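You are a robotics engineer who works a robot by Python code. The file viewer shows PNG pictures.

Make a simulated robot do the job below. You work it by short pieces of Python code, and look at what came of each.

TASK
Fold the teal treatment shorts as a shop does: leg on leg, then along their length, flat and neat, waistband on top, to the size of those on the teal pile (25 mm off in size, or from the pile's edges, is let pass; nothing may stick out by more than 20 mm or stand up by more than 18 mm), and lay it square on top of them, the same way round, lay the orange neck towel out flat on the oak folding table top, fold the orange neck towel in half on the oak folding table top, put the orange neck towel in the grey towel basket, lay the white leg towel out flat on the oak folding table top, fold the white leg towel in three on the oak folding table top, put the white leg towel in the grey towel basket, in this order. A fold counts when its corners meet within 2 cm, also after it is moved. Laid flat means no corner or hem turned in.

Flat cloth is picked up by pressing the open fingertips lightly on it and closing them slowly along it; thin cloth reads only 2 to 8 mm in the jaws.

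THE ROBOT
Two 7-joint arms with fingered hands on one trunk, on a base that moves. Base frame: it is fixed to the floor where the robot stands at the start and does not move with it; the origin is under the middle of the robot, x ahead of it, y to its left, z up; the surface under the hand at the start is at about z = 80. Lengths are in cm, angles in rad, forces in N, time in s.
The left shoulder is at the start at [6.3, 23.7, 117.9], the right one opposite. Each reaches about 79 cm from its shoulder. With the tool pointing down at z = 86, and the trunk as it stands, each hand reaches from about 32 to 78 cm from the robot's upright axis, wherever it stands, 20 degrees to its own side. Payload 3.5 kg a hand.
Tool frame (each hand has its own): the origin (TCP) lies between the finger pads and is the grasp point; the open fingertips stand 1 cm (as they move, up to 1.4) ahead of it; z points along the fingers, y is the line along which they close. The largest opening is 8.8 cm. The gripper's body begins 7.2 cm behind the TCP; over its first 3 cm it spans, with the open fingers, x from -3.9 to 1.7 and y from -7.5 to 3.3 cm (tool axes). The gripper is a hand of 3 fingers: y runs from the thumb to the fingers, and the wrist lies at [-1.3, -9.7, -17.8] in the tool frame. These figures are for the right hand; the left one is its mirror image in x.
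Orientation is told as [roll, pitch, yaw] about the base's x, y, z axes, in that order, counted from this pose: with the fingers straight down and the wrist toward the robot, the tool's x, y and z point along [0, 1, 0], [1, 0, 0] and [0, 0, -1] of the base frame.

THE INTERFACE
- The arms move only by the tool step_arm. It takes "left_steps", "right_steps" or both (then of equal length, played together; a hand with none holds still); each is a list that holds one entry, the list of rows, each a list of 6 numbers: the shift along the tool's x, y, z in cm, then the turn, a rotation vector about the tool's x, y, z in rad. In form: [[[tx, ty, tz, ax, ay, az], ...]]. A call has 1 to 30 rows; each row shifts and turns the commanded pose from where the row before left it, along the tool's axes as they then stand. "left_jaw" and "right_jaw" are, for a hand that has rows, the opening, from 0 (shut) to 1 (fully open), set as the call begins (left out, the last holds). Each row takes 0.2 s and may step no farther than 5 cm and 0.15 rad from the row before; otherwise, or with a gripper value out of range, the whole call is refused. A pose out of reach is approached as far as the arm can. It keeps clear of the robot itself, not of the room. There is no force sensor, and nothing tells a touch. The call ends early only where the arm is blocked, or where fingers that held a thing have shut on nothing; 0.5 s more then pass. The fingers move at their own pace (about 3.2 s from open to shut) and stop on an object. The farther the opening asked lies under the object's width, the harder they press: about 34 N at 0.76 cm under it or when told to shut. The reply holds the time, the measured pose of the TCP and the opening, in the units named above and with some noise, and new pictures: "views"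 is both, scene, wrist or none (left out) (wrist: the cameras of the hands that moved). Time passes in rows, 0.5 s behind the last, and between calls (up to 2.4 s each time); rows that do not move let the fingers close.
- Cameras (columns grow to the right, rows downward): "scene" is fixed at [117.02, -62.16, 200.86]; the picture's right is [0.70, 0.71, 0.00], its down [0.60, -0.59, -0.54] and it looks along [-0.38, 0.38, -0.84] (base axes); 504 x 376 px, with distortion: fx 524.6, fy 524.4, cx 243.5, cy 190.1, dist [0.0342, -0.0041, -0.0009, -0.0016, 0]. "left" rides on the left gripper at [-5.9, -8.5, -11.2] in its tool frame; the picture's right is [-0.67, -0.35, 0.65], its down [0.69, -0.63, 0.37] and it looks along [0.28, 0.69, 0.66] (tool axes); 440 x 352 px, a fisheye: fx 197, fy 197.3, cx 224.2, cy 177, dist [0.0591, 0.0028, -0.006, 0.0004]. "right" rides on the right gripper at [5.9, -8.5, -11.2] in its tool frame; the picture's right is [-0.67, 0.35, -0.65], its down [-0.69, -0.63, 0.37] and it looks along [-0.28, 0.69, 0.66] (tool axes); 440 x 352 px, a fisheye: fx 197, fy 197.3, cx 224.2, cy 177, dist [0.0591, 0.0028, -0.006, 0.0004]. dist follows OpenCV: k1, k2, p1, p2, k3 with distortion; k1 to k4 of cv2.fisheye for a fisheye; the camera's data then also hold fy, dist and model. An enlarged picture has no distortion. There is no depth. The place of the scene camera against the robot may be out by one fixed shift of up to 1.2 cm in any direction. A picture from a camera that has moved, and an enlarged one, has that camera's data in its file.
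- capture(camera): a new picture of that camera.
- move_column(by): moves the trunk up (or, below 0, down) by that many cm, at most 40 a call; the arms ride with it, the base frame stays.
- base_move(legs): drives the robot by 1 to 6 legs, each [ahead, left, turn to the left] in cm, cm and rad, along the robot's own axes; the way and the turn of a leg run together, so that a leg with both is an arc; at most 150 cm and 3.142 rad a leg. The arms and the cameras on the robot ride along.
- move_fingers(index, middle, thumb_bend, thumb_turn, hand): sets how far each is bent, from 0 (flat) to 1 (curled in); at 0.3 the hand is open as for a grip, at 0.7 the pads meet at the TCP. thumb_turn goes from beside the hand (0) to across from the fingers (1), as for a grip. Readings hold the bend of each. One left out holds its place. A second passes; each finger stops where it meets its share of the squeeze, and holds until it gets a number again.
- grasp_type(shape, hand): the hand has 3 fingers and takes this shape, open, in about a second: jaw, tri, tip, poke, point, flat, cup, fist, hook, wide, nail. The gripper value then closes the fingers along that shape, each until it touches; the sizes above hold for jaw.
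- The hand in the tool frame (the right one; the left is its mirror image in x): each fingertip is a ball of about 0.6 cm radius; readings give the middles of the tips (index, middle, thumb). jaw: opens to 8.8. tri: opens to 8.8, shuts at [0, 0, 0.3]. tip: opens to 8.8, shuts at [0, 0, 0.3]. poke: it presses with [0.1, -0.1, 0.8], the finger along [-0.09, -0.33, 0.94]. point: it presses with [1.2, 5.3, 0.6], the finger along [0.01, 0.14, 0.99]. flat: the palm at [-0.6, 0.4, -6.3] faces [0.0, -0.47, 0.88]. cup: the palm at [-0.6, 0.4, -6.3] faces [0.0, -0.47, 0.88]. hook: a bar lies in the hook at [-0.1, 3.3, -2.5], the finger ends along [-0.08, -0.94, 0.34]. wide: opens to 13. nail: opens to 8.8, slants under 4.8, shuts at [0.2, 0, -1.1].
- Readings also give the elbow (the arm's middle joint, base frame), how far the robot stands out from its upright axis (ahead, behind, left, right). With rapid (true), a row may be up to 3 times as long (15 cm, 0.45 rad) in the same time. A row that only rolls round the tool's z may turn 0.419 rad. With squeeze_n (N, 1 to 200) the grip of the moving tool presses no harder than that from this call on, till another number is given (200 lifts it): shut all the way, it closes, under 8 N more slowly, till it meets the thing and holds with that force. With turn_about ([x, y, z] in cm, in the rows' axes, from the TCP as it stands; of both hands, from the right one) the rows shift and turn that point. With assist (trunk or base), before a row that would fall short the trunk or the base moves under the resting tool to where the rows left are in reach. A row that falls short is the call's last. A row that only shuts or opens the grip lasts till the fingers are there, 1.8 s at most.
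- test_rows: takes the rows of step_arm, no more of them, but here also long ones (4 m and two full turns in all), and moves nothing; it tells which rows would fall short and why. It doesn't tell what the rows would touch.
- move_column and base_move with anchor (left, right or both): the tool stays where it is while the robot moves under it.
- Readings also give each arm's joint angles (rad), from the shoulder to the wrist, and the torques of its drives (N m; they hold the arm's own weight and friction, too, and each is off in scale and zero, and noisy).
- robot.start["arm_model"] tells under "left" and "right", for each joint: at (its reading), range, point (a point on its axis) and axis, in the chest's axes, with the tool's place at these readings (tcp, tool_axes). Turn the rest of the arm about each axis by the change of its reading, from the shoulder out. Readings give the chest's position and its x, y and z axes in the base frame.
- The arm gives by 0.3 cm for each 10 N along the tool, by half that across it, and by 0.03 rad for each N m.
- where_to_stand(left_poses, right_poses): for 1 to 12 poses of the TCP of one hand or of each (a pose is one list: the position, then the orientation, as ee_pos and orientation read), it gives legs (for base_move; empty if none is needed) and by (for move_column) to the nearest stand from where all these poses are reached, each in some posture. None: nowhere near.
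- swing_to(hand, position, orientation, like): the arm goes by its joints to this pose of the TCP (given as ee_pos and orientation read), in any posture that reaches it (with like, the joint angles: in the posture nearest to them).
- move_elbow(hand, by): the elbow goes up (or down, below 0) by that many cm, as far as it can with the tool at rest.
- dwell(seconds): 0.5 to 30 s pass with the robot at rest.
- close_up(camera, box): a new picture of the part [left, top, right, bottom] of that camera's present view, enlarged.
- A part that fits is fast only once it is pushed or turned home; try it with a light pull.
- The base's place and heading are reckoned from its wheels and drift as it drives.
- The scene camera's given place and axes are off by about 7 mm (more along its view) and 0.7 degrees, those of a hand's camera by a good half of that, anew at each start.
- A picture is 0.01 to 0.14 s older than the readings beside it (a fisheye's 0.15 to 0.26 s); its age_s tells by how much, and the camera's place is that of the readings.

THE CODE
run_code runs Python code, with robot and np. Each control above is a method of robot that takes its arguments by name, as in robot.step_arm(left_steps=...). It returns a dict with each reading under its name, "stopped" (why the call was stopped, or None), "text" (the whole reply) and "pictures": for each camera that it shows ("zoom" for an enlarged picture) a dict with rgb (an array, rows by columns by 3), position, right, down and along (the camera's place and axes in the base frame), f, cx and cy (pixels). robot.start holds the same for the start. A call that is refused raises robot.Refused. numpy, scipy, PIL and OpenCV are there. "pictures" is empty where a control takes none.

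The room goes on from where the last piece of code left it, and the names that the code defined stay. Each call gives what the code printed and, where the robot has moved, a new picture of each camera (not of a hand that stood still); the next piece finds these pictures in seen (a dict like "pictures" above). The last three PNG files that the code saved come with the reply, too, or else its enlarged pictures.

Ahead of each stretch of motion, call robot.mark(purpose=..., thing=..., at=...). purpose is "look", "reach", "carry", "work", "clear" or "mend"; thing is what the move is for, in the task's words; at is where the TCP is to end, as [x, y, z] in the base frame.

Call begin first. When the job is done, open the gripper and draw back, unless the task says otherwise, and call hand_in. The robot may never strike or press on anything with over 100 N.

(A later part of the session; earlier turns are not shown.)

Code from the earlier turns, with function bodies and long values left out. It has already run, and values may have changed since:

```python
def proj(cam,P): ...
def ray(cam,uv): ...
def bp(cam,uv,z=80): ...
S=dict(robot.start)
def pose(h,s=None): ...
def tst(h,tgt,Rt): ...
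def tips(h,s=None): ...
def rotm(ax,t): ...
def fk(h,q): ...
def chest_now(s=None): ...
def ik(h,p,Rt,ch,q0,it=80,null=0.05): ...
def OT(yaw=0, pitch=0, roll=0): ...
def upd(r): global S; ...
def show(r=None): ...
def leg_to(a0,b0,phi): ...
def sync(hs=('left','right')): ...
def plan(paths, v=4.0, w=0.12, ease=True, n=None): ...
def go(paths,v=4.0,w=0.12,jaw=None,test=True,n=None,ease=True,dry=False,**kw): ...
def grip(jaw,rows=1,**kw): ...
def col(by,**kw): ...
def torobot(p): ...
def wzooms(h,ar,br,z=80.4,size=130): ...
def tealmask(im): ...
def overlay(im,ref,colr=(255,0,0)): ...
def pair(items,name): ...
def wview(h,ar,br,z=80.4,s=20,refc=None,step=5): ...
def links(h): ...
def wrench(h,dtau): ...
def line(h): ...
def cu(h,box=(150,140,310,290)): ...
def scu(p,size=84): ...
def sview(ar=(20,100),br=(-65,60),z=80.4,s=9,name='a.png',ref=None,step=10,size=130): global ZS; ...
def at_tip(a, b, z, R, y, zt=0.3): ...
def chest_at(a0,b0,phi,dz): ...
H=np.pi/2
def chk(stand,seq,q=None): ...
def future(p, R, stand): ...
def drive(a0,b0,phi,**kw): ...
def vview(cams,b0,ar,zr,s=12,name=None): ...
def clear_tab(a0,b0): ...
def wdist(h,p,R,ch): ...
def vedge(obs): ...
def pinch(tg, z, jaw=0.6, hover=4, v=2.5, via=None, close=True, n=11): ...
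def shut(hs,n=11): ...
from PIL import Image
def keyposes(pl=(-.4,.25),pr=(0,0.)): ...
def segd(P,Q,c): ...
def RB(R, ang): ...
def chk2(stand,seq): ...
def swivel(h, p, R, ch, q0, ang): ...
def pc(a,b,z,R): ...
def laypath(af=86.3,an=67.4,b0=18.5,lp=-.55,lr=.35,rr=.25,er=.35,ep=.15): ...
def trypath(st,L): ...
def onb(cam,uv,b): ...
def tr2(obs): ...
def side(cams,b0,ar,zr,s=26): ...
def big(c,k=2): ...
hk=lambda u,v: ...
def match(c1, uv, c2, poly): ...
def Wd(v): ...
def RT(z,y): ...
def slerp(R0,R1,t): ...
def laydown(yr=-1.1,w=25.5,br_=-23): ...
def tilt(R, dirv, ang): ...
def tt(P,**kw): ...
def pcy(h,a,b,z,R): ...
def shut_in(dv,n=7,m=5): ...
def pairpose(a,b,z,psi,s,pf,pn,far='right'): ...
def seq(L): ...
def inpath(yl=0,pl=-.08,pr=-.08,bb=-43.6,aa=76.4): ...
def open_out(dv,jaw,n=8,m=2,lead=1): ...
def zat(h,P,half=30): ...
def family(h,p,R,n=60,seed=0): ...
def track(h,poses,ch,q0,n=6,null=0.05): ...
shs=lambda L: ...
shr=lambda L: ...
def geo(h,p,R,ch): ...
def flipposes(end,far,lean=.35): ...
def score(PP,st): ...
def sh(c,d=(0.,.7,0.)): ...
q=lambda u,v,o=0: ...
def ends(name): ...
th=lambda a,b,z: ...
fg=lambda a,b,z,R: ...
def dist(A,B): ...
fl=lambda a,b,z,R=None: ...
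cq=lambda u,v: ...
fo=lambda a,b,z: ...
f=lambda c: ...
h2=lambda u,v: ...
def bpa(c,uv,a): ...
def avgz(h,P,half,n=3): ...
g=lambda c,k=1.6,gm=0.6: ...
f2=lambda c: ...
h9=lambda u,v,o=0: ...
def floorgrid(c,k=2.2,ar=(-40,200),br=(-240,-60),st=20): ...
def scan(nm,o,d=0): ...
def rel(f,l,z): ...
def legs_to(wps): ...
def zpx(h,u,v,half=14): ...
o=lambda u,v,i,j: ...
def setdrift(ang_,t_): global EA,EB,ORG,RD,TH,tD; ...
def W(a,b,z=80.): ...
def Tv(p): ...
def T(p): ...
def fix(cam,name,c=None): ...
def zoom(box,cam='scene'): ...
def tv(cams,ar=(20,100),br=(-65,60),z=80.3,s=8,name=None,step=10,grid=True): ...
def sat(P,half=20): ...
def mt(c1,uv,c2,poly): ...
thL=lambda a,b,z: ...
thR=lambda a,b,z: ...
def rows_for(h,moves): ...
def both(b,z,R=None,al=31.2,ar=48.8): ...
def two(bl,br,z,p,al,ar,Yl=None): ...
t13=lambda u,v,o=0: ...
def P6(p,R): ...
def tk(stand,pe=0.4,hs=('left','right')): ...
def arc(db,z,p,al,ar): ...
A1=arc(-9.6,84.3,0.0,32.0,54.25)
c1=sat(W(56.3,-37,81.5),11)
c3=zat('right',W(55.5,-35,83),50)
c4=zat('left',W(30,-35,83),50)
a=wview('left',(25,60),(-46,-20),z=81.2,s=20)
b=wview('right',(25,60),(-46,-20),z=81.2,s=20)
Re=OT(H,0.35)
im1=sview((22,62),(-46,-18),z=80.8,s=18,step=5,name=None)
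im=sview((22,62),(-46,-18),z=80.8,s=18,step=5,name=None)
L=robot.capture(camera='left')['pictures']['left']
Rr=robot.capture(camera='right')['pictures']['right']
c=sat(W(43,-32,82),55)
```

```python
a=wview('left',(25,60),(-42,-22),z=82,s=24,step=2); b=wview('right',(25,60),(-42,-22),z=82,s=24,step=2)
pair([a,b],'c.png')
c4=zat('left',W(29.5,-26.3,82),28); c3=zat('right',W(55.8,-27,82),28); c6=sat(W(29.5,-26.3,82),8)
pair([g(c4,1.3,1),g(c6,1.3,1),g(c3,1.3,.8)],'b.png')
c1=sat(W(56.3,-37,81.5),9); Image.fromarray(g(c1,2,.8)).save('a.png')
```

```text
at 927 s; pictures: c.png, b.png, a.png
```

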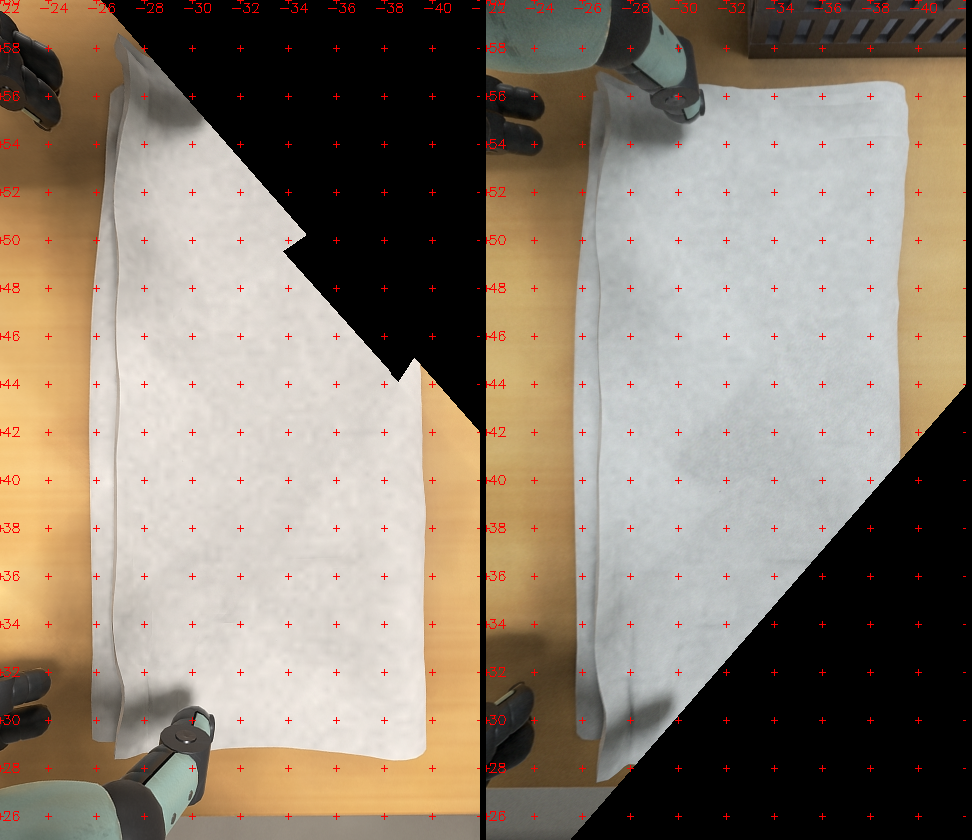

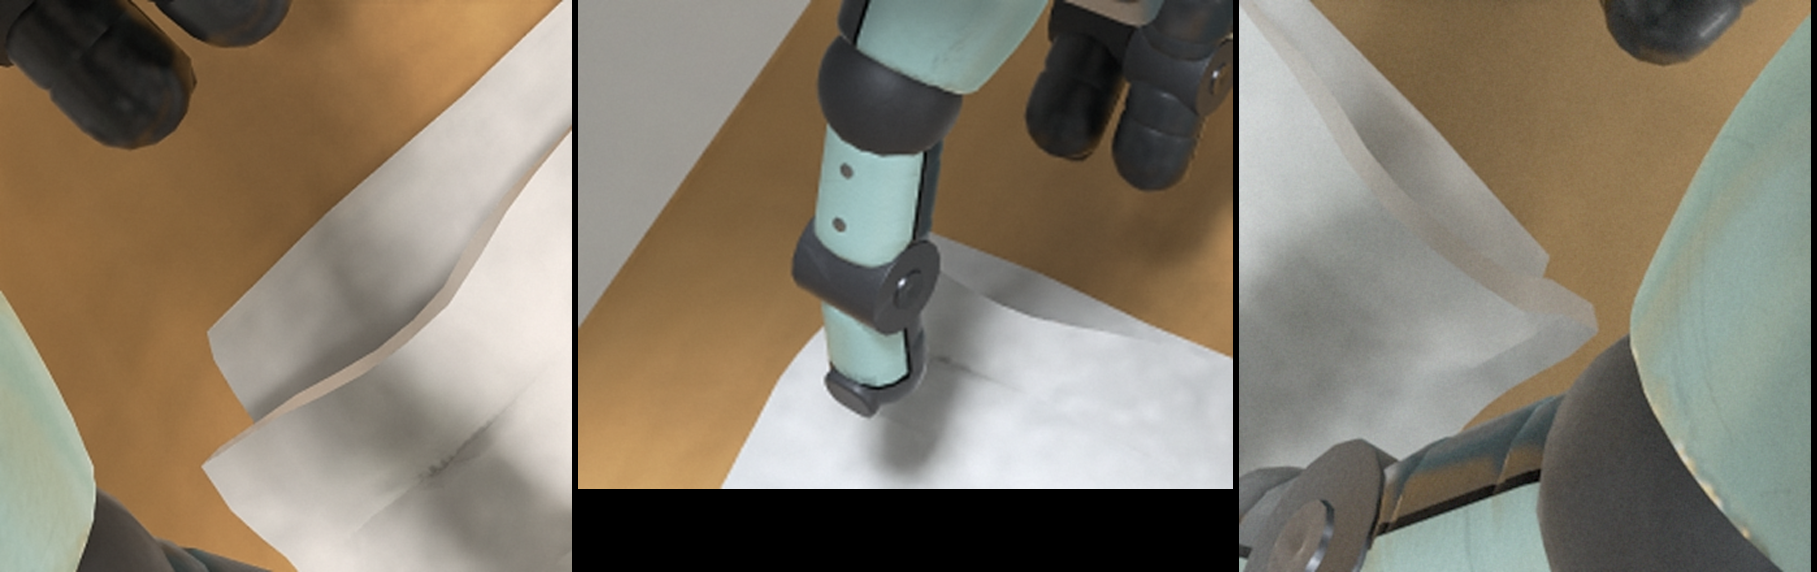

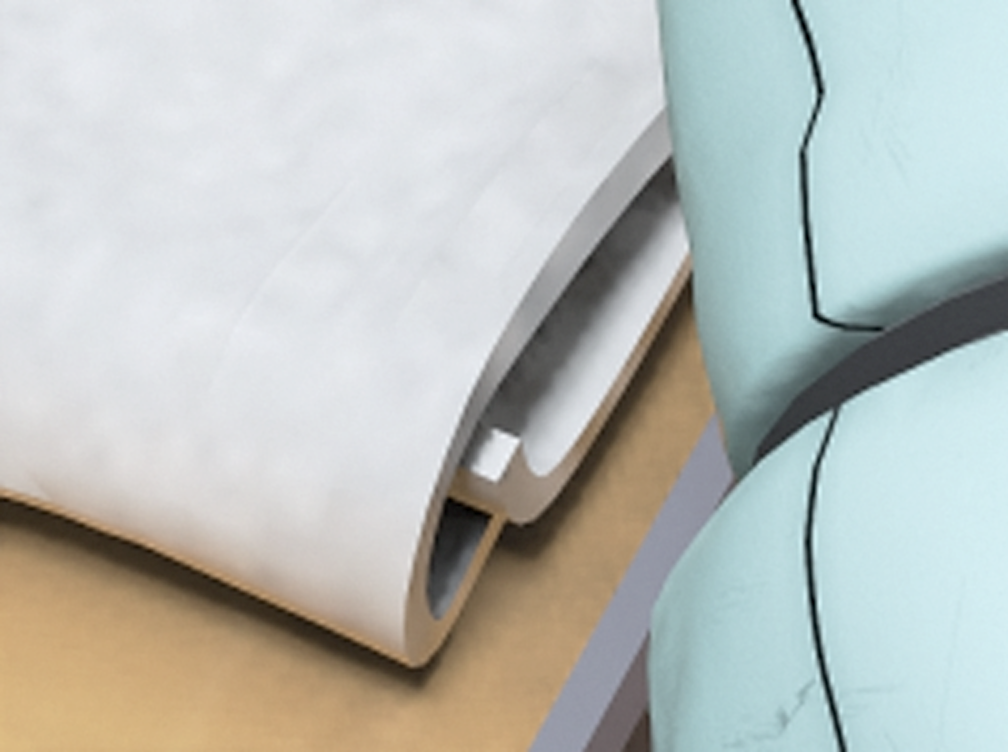

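```python
def on_a(c,uv,a):
    D=ray(c,uv); p=c['position']; t=(a-T(p)[0])/Tv(D)[0]; return T(p+t*D).round(1)
for nm,uv in dict(Bc=(512,457),knee=(530,500),apex=(422,650),top=(520,290),bot=(497,517),Bflap=(680,262)).items():
    print(nm,[on_a(c1,h2(*uv),a) for a in (56.0,56.5,57.0)])
c8=zat('left',W(56,-27,83),14); c9=zat('right',W(29,-27,83),14)
pair([g(c8,1.5,1),g(c9,1.5,1)],'a.png')
```

```text
Bc [array([ 56. , -36.6,  79.5]), array([ 56.5, -37.5,  81.4]), array([ 57. , -38.4,  83.2])]
knee [array([ 56. , -36.3,  78.3]), array([ 56.5, -37.2,  80.2]), array([ 57. , -38.1,  82. ])]
apex [array([ 56. , -38.3,  79. ]), array([ 56.5, -39.2,  80.8]), array([ 57. , -40.1,  82.7])]
top [array([ 56. , -36.3,  82. ]), array([ 56.5, -37.2,  83.8]), array([ 57. , -38.1,  85.6])]
bot [array([ 56. , -36.9,  79. ]), array([ 56.5, -37.8,  80.8]), array([ 57. , -38.7,  82.7])]
Bflap [array([ 56. , -33.4,  77.9]), array([ 56.5, -34.3,  79.7]), array([ 57. , -35.3,  81.6])]
at 927 s; pictures: a.png
```

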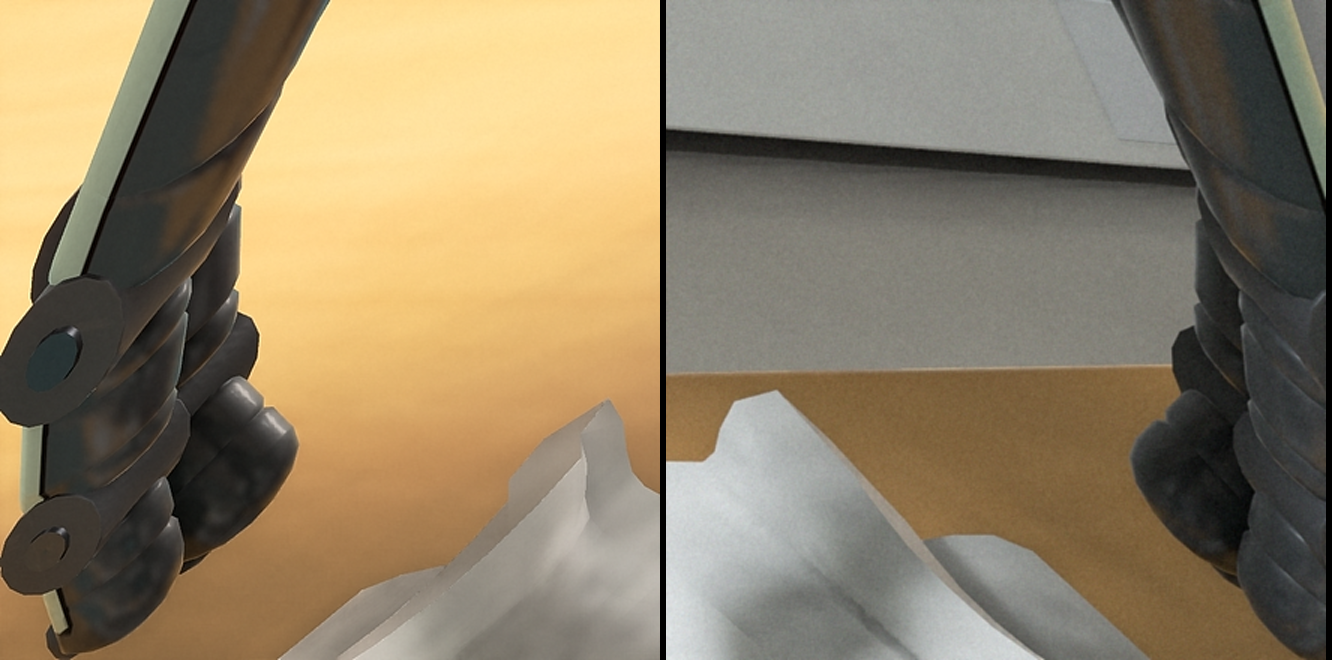

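```python
t15=lambda u,v,o=0:((u-o)/1.5,v/1.5)
print('A far',tr2([(c8,t15(590,425)),(c3,t13(1580,318,1239))]))
print('A near',tr2([(c9,t15(777,394,666)),(c4,t13(204,465))]))
print('f1 far',tr2([(c8,t15(375,587)),(c3,t13(1548,258,1239))]))
print('f1 near',tr2([(c9,t15(1035,553,666)),(c4,t13(209,335))]))
for h,c,k,o in (('right',c8,1.5,0),('left',c9,1.5,666),('left',c4,1.3,0),('right',c3,1.3,1239)): print(h,[(proj(c,p)*k+[o,0]).round() for p in tips(h)[:2]])
```

```text
A far (array([ 55.8, -27.4,  84. ]), (array([0.11, 0.11]),))
A near (array([ 29.2, -27.1,  83.3]), (array([0.05, 0.05]),))
f1 far (array([ 56.2, -26.6,  82. ]), (array([0.1, 0.1]),))
f1 near (array([ 28.9, -25.7,  81.5]), (array([0.07, 0.07]),))
right [array([ 89., 626.]), array([208., 527.])]
left [array([1293.,  619.]), array([1193.,  513.])]
left [array([233.,  -2.]), array([128.,  97.])]
right [array([1566.,  -80.]), array([1659.,   43.])]
at 927 s; pictures: none, as the robot has not moved
```

```python
robot.mark(purpose='work',thing='white leg towel',at=W(42.6,-30,82.6).tolist())
Rk=OT(H,0.25)
def ft(al,bl,zl,ar,br,zr,R=Rk,y=3.23): return {'left':at_tip(al,bl,zl,R,y),'right':at_tip(ar,br,zr,R,y)}
r=go(seq([ft(31.0,-24.8,84.8,54.4,-25.2,85.1),ft(30.6,-27.5,84.4,54.5,-28.1,84.7),ft(30.5,-27.6,83.0,54.6,-27.9,83.3),ft(30.4,-27.2,81.35,54.9,-27.1,81.35)]),v=1.3)
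for h in ('left','right'): print(line(h),[T(p).round(1) for p in tips(h)])
c4=zat('left',W(29.8,-27.3,81.5),32); c3=zat('right',W(55.3,-27.3,81.5),32); c6=sat(W(29.5,-28,82),10)
pair([g(c4,1.3,1),g(c6,1.3,1),g(c3,1.3,.8)],'b.png')
im=sview((22,62),(-46,-18),z=80.8,s=18,step=5,name='a.png')
```

```text
l z 82.70 dz 0.26 a 30.38 b -30.48 tq [13.62, 3.66, 4.54, 0.73, -0.3, -0.03, 0.07] tipz [81.61 81.58 83.28] [array([ 30.8, -27.6,  81.6]), array([ 29.5, -27.4,  81.6]), array([ 30.4, -33.7,  83.3])]
r z 82.69 dz 0.25 a 54.82 b -30.37 tq [15.25, 5.36, 5.15, 1.6, -0.24, 0.02, -0.01] tipz [81.64 81.59 83.34] [array([ 54.3, -27.3,  81.6]), array([ 55.7, -27.5,  81.6]), array([ 54.8, -33.6,  83.3])]
at 929 s; pictures: scene, right, left, b.png, a.png
```

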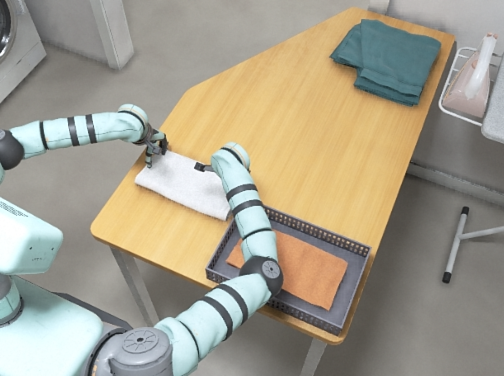

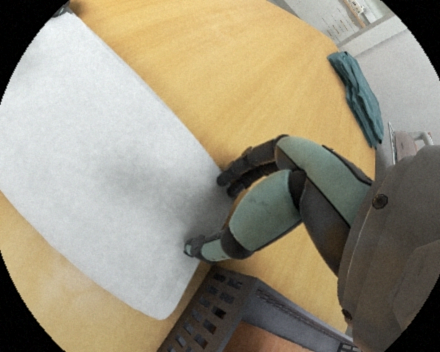

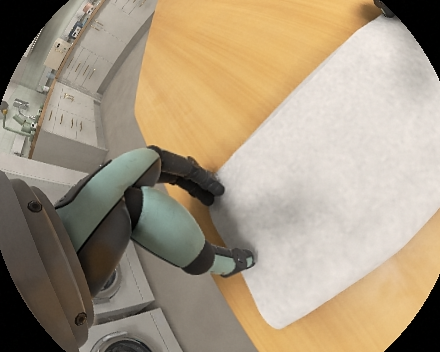

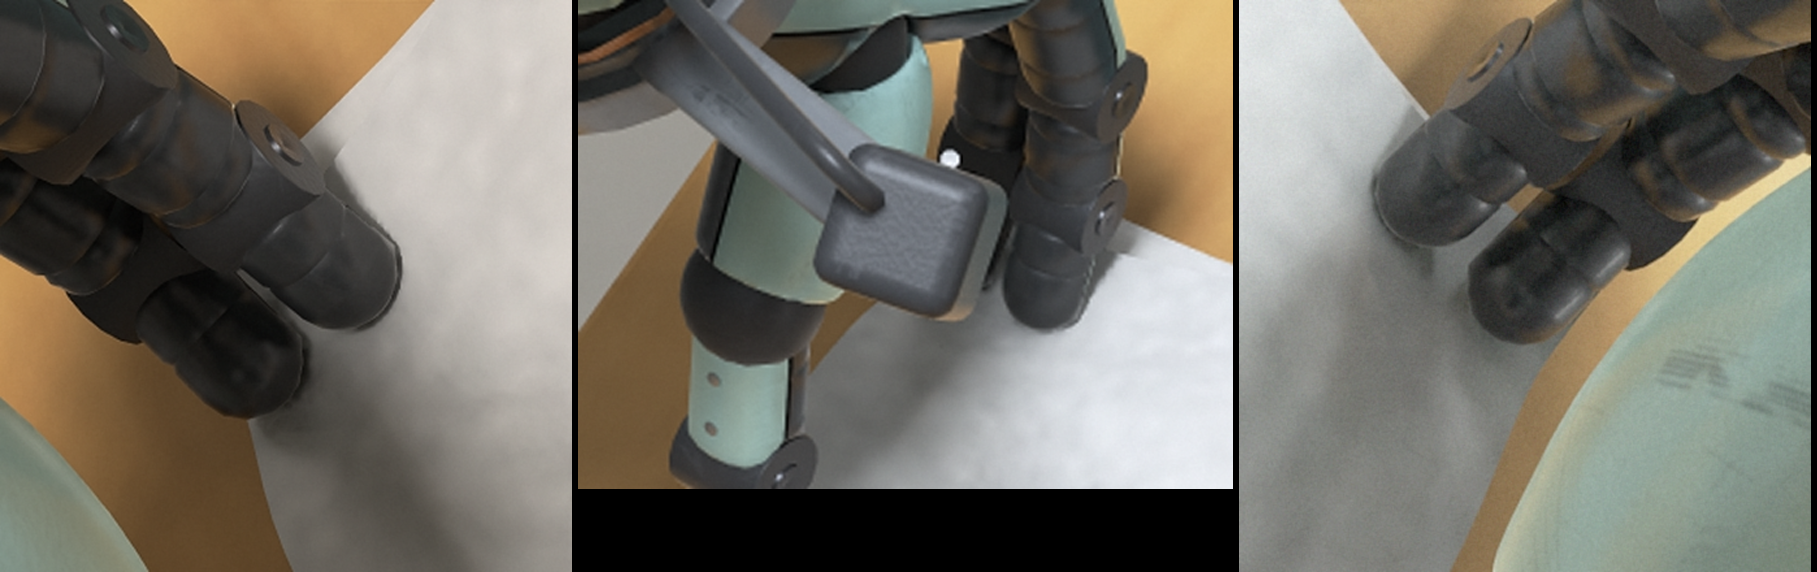

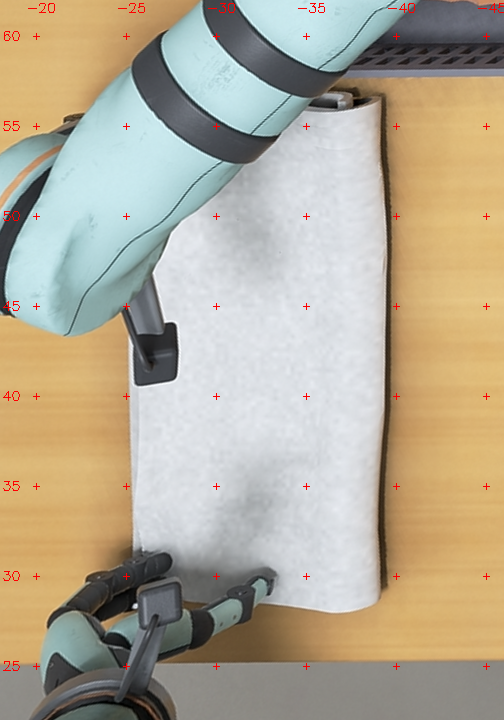

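```python
r=upd(robot.dwell(seconds=20))
robot.mark(purpose='clear',thing='white leg towel',at=W(42.6,-33,86).tolist())
r=go(seq([ft(30.4,-27.4,83.2,54.9,-27.3,83.2),ft(30.4,-29.5,85.6,54.9,-29.5,85.6)]),n=5)
c4=zat('left',W(29.5,-26.3,82),28); c3=zat('right',W(55.8,-26.8,82),28); c6=sat(W(29.5,-26.3,82),8)
pair([g(c4,1.3,1),g(c6,1.3,1),g(c3,1.3,.8)],'b.png')
c8=zat('left',W(56,-27,82.5),14); c9=zat('right',W(29,-27,82.5),14)
pair([g(c8,1.5,1),g(c9,1.5,1)],'a.png')
a=wview('left',(25,60),(-42,-22),z=82,s=24,step=2); b=wview('right',(25,60),(-42,-22),z=82,s=24,step=2)
pair([a,b],'c.png')
```

```text
at 951 s; pictures: scene, right, left, b.png, a.png, c.png
```

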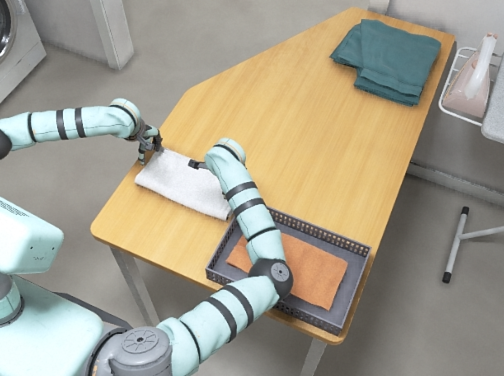

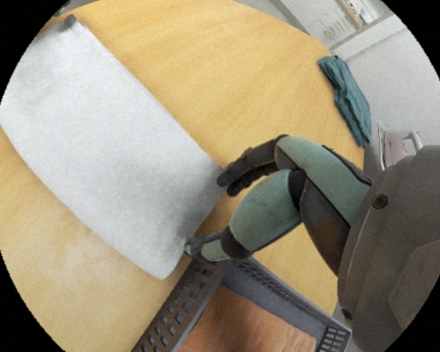

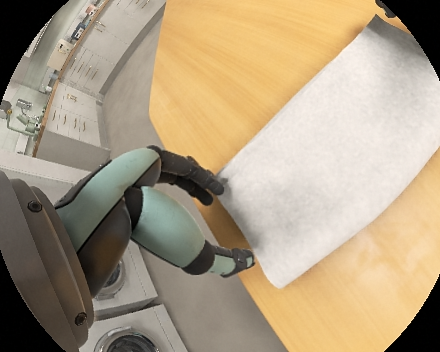

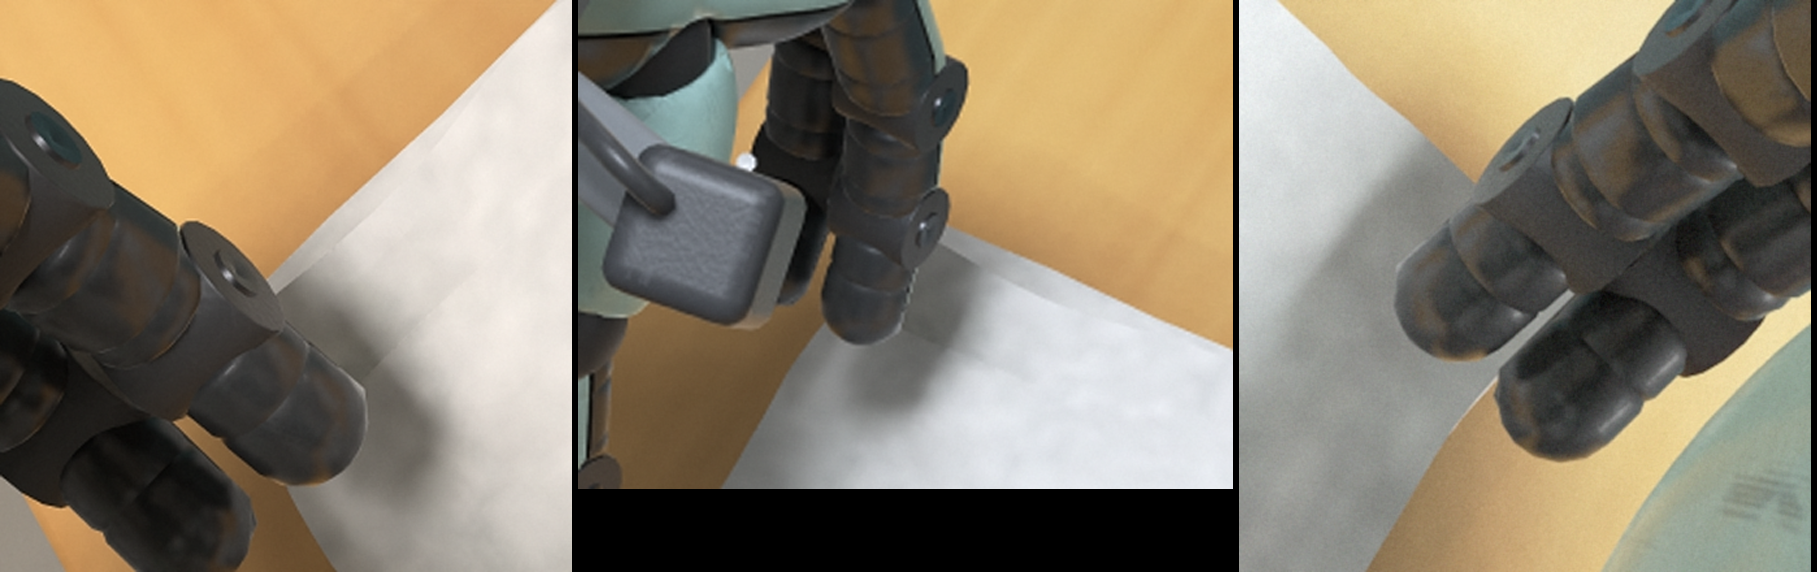

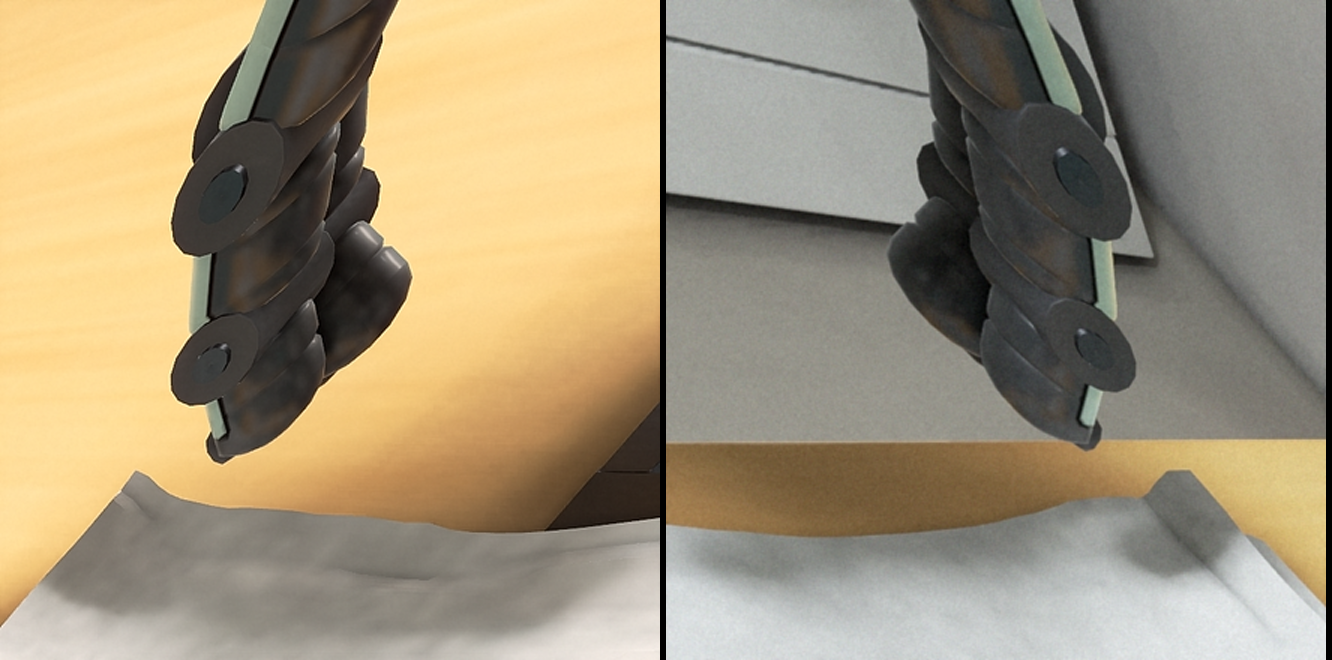

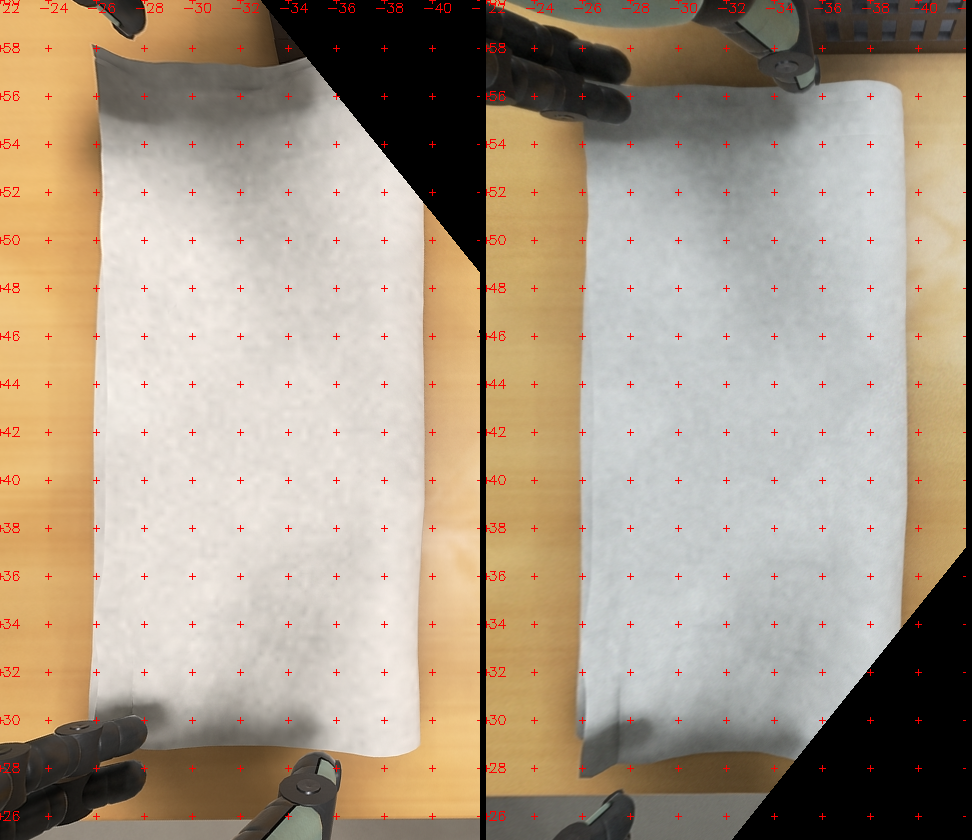

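```python
c1=sat(W(56.3,-37.5,81.5),8); c2=sat(W(29,-37.5,81.5),8)
pair([g(c1,1.6,.8),g(c2,1.6,1)],'a.png')
c3=zat('right',W(55.5,-37.5,82),28); c4=zat('left',W(29.5,-37.5,82),28)
pair([g(c4,1.6,1),g(c3,1.6,.8)],'b.png')
print('A far',[T(bp(c8,t15(137,478),z)).round(1) for z in (82,82.5,83,83.5)])
print('A near',[T(bp(c9,t15(1190,472,666),z)).round(1) for z in (82,82.5,83,83.5)])
```

```text
A far [array([ 57.9, -26.1,  82. ]), array([ 57.4, -26.4,  82.5]), array([ 56.8, -26.7,  83. ]), array([ 56.2, -27.1,  83.5])]
A near [array([ 27.6, -25.9,  82. ]), array([ 28.2, -26.3,  82.5]), array([ 28.8, -26.6,  83. ]), array([ 29.4, -26.9,  83.5])]
at 951 s; pictures: a.png, b.png
```

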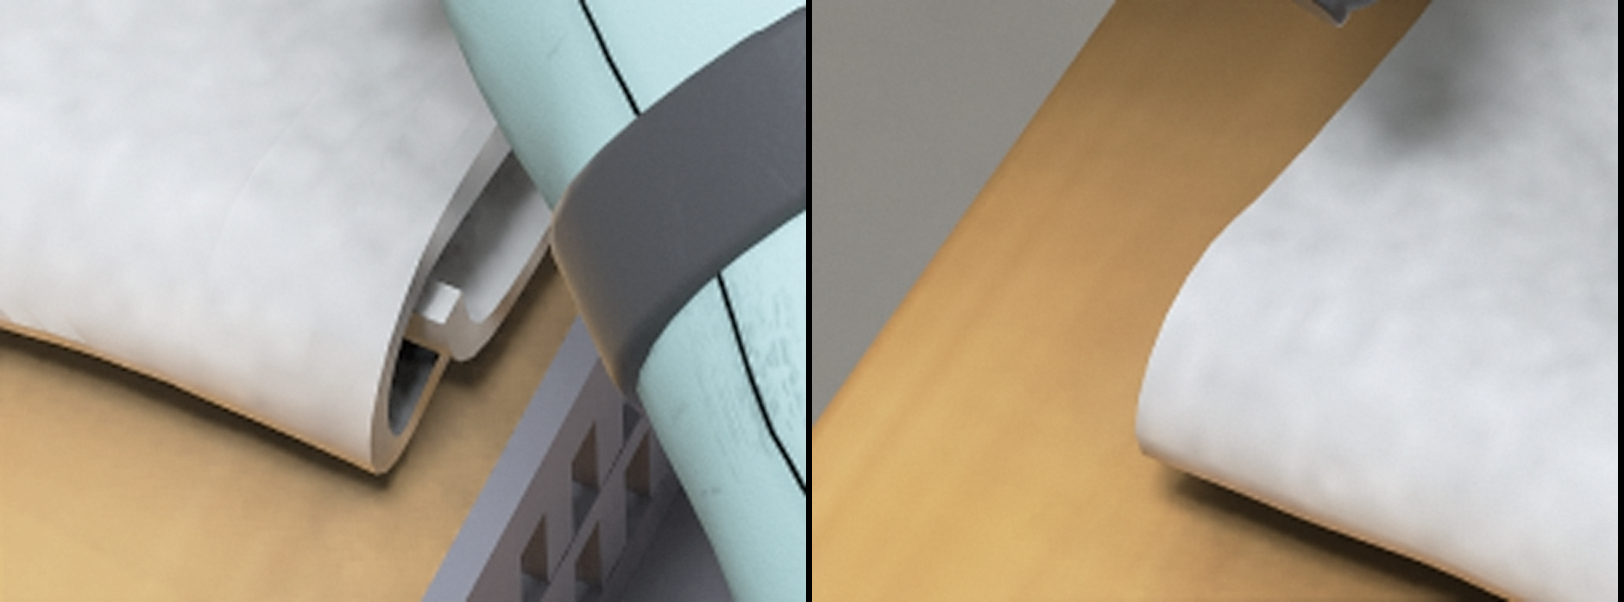

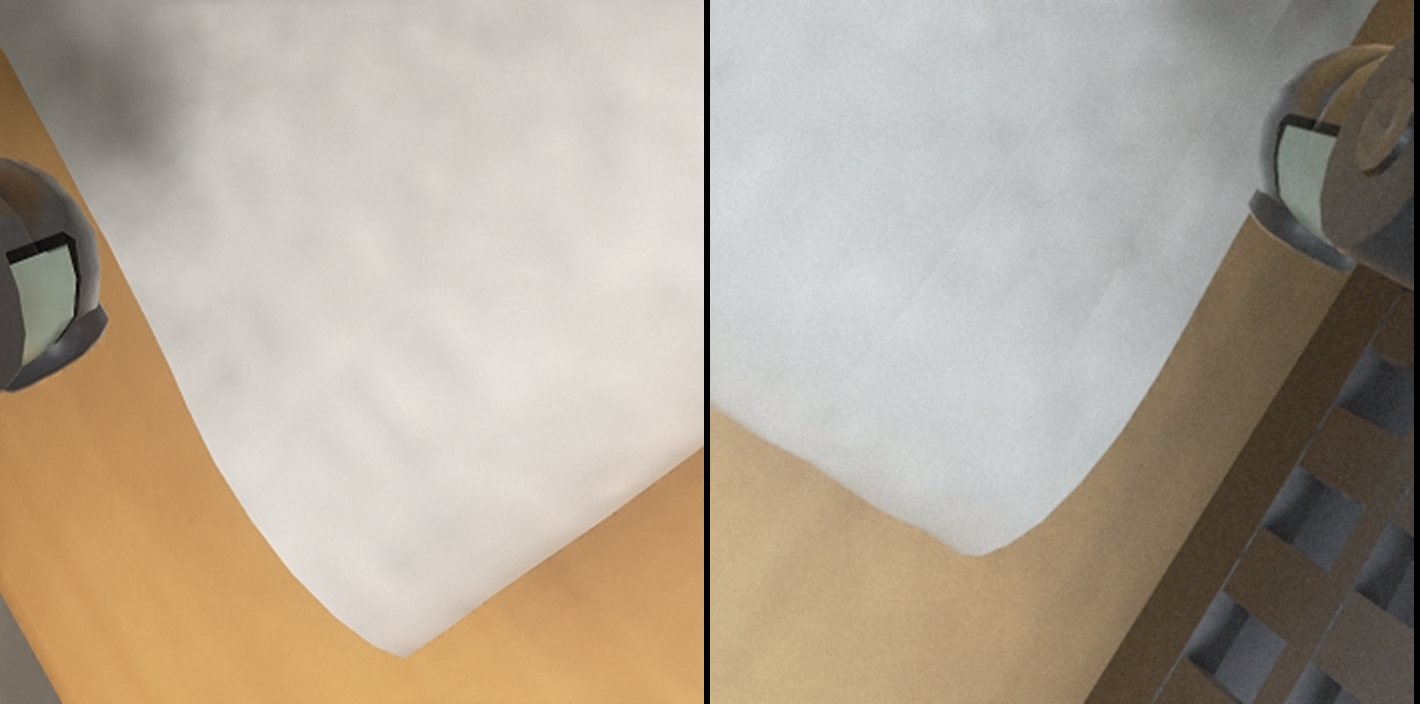

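```python
ch=chest_now()
def tk2(ch):
    print('chest',T(ch[0]).round())
    for h,a in (('left',30.3),('right',55.5)):
        ps=[pose(h),(W(a,-35.3,82),OT(H,0)),(W(a,-55.7,82),OT(H,0)),(W(a,-58,85),OT(H,-0.3)),(W(a,-60.5,81),OT(H,-0.75)),(W(a,-57,80.8),OT(H,-.75)),(W(a,-52,92),OT(H,-.5)),(W(a,-50,101),OT(H,-.3))]
        track(h,ps,ch,S[h+'_joint angles'],n=3)
tk2(ch); tk2(chest_at(41.1,-93.8,90.7,0)); tk2(chest_at(41.1,-103,90.7,-5.8))
print(S['robot stands out'] if 'robot stands out' in S else [k for k in S if k not in('pictures','text')])
```

```text
chest [ 41. -91. 111.]
   l [ 30. -35.  82.] err 0.0 0.00 q [ 1.3   0.78 -1.23  1.68  1.1  -1.46  1.72] m 0.83 elb [  4. -59. 104.]
   l [ 30. -56.  82.] err 0.0 0.00 q [ 1.13  0.87 -1.32  2.43  1.16 -2.1   2.43] m 0.08 elb [  0. -62. 101.]
   l [ 30. -58.  85.] err 3.8 0.12 q [ 0.82  0.74 -1.25  2.48  0.88 -2.56  2.5 ] m 0.03 elb [  1. -67.  92.]
   l [ 30. -60.  81.] err 0.0 0.00 q [ 0.6   0.71 -1.61  2.39 -0.22 -2.28  2.36] m 0.12 elb [  1. -74.  88.]
   l [ 30. -57.  81.] err 0.0 0.00 q [ 0.51  0.72 -1.41  2.34 -0.33 -2.    2.16] m 0.17 elb [  0. -76.  87.]
   l [ 30. -52.  92.] err 2.6 0.08 q [ 0.52  0.43 -0.74  2.48  0.39 -2.21  1.59] m 0.03 elb [  8. -74.  84.]
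   l [ 30. -50. 101.] err 0.0 0.00 q [ 0.74 -0.32 -0.2   2.47  0.64 -2.78  1.16] m 0.04 elb [ 29. -71.  87.]
   r [ 55. -35.  82.] err 0.0 0.00 q [ 1.03  0.79 -0.88  1.74  1.05 -1.59  1.53] m 0.77 elb [ 80. -62.  98.]
   r [ 56. -56.  82.] err 0.4 0.01 q [ 0.75  0.93 -0.96  2.48  1.08 -2.12  2.14] m 0.03 elb [ 85. -69.  95.]
   r [ 55. -58.  85.] err 7.0 0.21 q [ 0.46  0.83 -0.94  2.48  0.58 -2.24  2.01] m 0.03 elb [ 84. -76.  90.]
   r [ 55. -60.  81.] err 0.0 0.00 q [ 0.29  0.86 -1.35  2.45 -0.55 -1.86  2.11] m 0.06 elb [ 85. -82.  89.]
   r [ 55. -57.  81.] err 0.0 0.00 q [ 0.27  0.83 -1.19  2.4  -0.52 -1.71  2.01] m 0.11 elb [ 85. -82.  88.]
   r [ 55. -52.  92.] err 5.6 0.17 q [ 0.36  0.49 -0.55  2.48  0.38 -2.05  1.42] m 0.03 elb [ 77. -78.  84.]
   r [ 55. -50. 101.] err 1.6 0.07 q [ 0.75 -0.34 -0.02  2.48  0.71 -2.82  1.02] m 0.03 elb [ 52. -71.  88.]
chest [ 41. -93. 117.]
   l [ 30. -35.  82.] err 0.0 0.00 q [ 1.16  0.63 -1.26  1.43  0.96 -1.27  1.6 ] m 1.04 elb [  7. -62. 107.]
   l [ 30. -56.  82.] err 0.0 0.00 q [ 0.87  0.79 -1.29  2.22  0.87 -1.88  2.16] m 0.29 elb [  1. -68. 102.]
   l [ 30. -58.  85.] err 0.0 0.00 q [ 0.64  0.74 -1.27  2.39  0.46 -2.08  2.18] m 0.13 elb [  0. -73.  97.]
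   l [ 30. -60.  81.] err 0.0 0.00 q [ 0.41  0.68 -1.5   2.14 -0.46 -1.91  2.29] m 0.37 elb [  1. -80.  93.]
   l [ 30. -57.  81.] err 0.0 0.00 q [ 0.37  0.66 -1.34  2.08 -0.51 -1.71  2.16] m 0.43 elb [  1. -81.  92.]
   l [ 30. -52.  92.] err 0.0 0.00 q [ 0.44  0.56 -0.87  2.38  0.2  -1.88  1.66] m 0.13 elb [  4. -77.  92.]
   l [ 30. -50. 101.] err 0.0 0.00 q [ 0.58  0.13 -0.41  2.38  0.77 -2.47  1.44] m 0.13 elb [ 16. -73.  91.]
   r [ 55. -35.  82.] err 0.0 0.00 q [ 0.92  0.66 -0.92  1.5   0.88 -1.37  1.39] m 1.01 elb [ 77. -65. 102.]
   r [ 56. -56.  82.] err 0.0 0.00 q [ 0.53  0.82 -0.95  2.28  0.77 -1.85  1.86] m 0.23 elb [ 84. -75.  98.]
   r [ 55. -58.  85.] err 0.0 0.00 q [ 0.35  0.81 -1.01  2.45  0.29 -1.86  1.88] m 0.06 elb [ 84. -80.  96.]
   r [ 55. -60.  81.] err 0.0 0.00 q [ 0.15  0.78 -1.25  2.19 -0.68 -1.61  2.14] m 0.32 elb [ 84. -86.  94.]
   r [ 55. -57.  81.] err 0.0 0.00 q [ 0.16  0.74 -1.14  2.13 -0.67 -1.48  2.06] m 0.38 elb [ 83. -86.  93.]
   r [ 55. -52.  92.] err 0.0 0.00 q [ 0.3   0.65 -0.72  2.44  0.19 -1.74  1.54] m 0.07 elb [ 81. -81.  93.]
   r [ 55. -50. 101.] err 0.0 0.00 q [ 0.52  0.24 -0.29  2.46  0.88 -2.45  1.42] m 0.06 elb [ 70. -74.  91.]
chest [  41. -100.  111.]
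   l [ 30. -35.  82.] err 0.0 0.00 q [ 1.39  0.58 -1.19  1.14  1.14 -1.22  1.33] m 0.98 elb [ 10. -66. 104.]
   l [ 30. -56.  82.] err 0.0 0.00 q [ 1.2   0.87 -1.24  2.12  1.11 -1.77  2.07] m 0.40 elb [  1. -71. 102.]
   l [ 30. -58.  85.] err 0.0 0.00 q [ 1.06  0.85 -1.22  2.34  0.81 -2.04  2.25] m 0.17 elb [  0. -73.  99.]
   l [ 30. -60.  81.] err 0.0 0.00 q [ 0.74  0.76 -1.42  2.25 -0.11 -1.98  2.28] m 0.27 elb [  1. -80.  91.]
   l [ 30. -57.  81.] err 0.0 0.00 q [ 0.69  0.74 -1.27  2.16 -0.17 -1.78  2.13] m 0.35 elb [  1. -81.  90.]
   l [ 30. -52.  92.] err 0.0 0.00 q [ 0.83  0.66 -0.78  2.27  0.57 -1.96  1.75] m 0.24 elb [  3. -76.  92.]
   l [ 30. -50. 101.] err 0.0 0.00 q [ 1.06  0.52 -0.47  2.15  1.21 -2.42  1.79] m 0.36 elb [  8. -70.  96.]
   r [ 55. -35.  82.] err 0.0 0.00 q [ 1.19  0.61 -0.85  1.23  1.03 -1.36  1.2 ] m 1.02 elb [ 74. -68. 100.]
   r [ 56. -56.  82.] err 0.0 0.00 q [ 0.86  0.89 -0.87  2.17  1.06 -1.86  1.84] m 0.34 elb [ 83. -76.  96.]
   r [ 55. -58.  85.] err 0.0 0.00 q [ 0.72  0.89 -0.89  2.4   0.69 -1.94  1.94] m 0.11 elb [ 84. -79.  94.]
   r [ 55. -60.  81.] err 0.0 0.00 q [ 0.46  0.85 -1.16  2.3  -0.33 -1.69  2.05] m 0.21 elb [ 85. -86.  90.]
   r [ 55. -57.  81.] err 0.0 0.00 q [ 0.47  0.81 -1.05  2.22 -0.32 -1.56  1.97] m 0.30 elb [ 84. -85.  89.]
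   r [ 55. -52.  92.] err 0.0 0.00 q [ 0.68  0.72 -0.61  2.34  0.55 -1.86  1.61] m 0.18 elb [ 81. -79.  91.]
   r [ 55. -50. 101.] err 0.0 0.00 q [ 0.97  0.61 -0.35  2.22  1.24 -2.38  1.71] m 0.30 elb [ 77. -72.  96.]
['stopped', 't', 'left_ee_pos', 'left_orientation', 'left_grip_width', 'left_shape', 'left_bend', 'left_fingertips', 'left_joint angles', 'left_joint torques', 'left_elbow', 'right_ee_pos', 'right_orientation', 'right_grip_width', 'right_shape', 'right_bend', 'right_fingertips', 'right_joint angles', 'right_joint torques', 'right_elbow', 'trunk travel left (down, up)', 'robot x, y, heading', 'stands out', 'chest position', 'chest axes', 'arm_model', "left joints allow a turn about the tool's z of", "right joints allow a turn about the tool's z of", 'stopped in leg 1', 'cut short']
at 951 s; pictures: none, as the robot has not moved
```

```python
robot.mark(purpose='reach',thing='white leg towel',at=W(43,-35.3,82).tolist())
Rz_=OT(H,0.0)
def tb(al,bl,zl,ar,br,zr,R=Rz_,y=-2.63): return {'left':at_tip(al,bl,zl,R,y),'right':at_tip(ar,br,zr,R,y)}
r=go(seq([tb(30.1,-37.3,85.3,55.5,-37.0,85.3),tb(29.95,-37.8,83.7,55.8,-37.4,83.7)]),n=5,jaw={'left':.45,'right':.45})
print([T(p).round(1) for p in tips('left')],[T(p).round(1) for p in tips('right')])
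r=go(seq([tb(29.95,-37.95,82.4,55.85,-37.85,82.4),tb(29.95,-38.0,81.4,55.85,-38.0,81.4)]),n=5,test=False)
for h in ('left','right'): print(line(h),[T(p).round(1) for p in tips(h)])
c1=sat(W(56.3,-36,82),14); c2=sat(W(29,-36,81.5),14)
pair([g(c1,1.6,.8),g(c2,1.6,1)],'a.png')
c3=zat('right',W(55.5,-37.5,81.5),36); c4=zat('left',W(29.8,-37.5,81.5),36)
pair([g(c4,1.6,1),g(c3,1.6,.8)],'b.png')
a=wview('left',(25,60),(-42,-22),z=82,s=24,step=2); b=wview('right',(25,60),(-42,-22),z=82,s=24,step=2)
pair([a,b],'c.png')
```

```text
[array([ 30.5, -32.8,  83.9]), array([ 29. , -32.6,  83.7]), array([ 29.9, -37.9,  84. ])] [array([ 55.3, -32.3,  83.9]), array([ 56.6, -32.3,  83.8]), array([ 55.7, -37.5,  84. ])]
l z 82.00 dz 0.30 a 29.95 b -35.47 tq [11.36, 3.17, 4.87, 0.99, -0.11, -0.17, 0.07] tipz [81.73 81.59 81.83] [array([ 30.5, -32.9,  81.7]), array([ 29.1, -32.8,  81.6]), array([ 30. , -38.1,  81.8])]
r z 82.00 dz 0.30 a 55.81 b -35.57 tq [11.39, 4.55, 4.84, 1.68, 0.05, 0.04, -0.01] tipz [81.68 81.61 81.77] [array([ 55.3, -33. ,  81.7]), array([ 56.6, -33. ,  81.6]), array([ 55.8, -38.2,  81.8])]
at 954 s; pictures: scene, right, left, a.png, b.png, c.png
```

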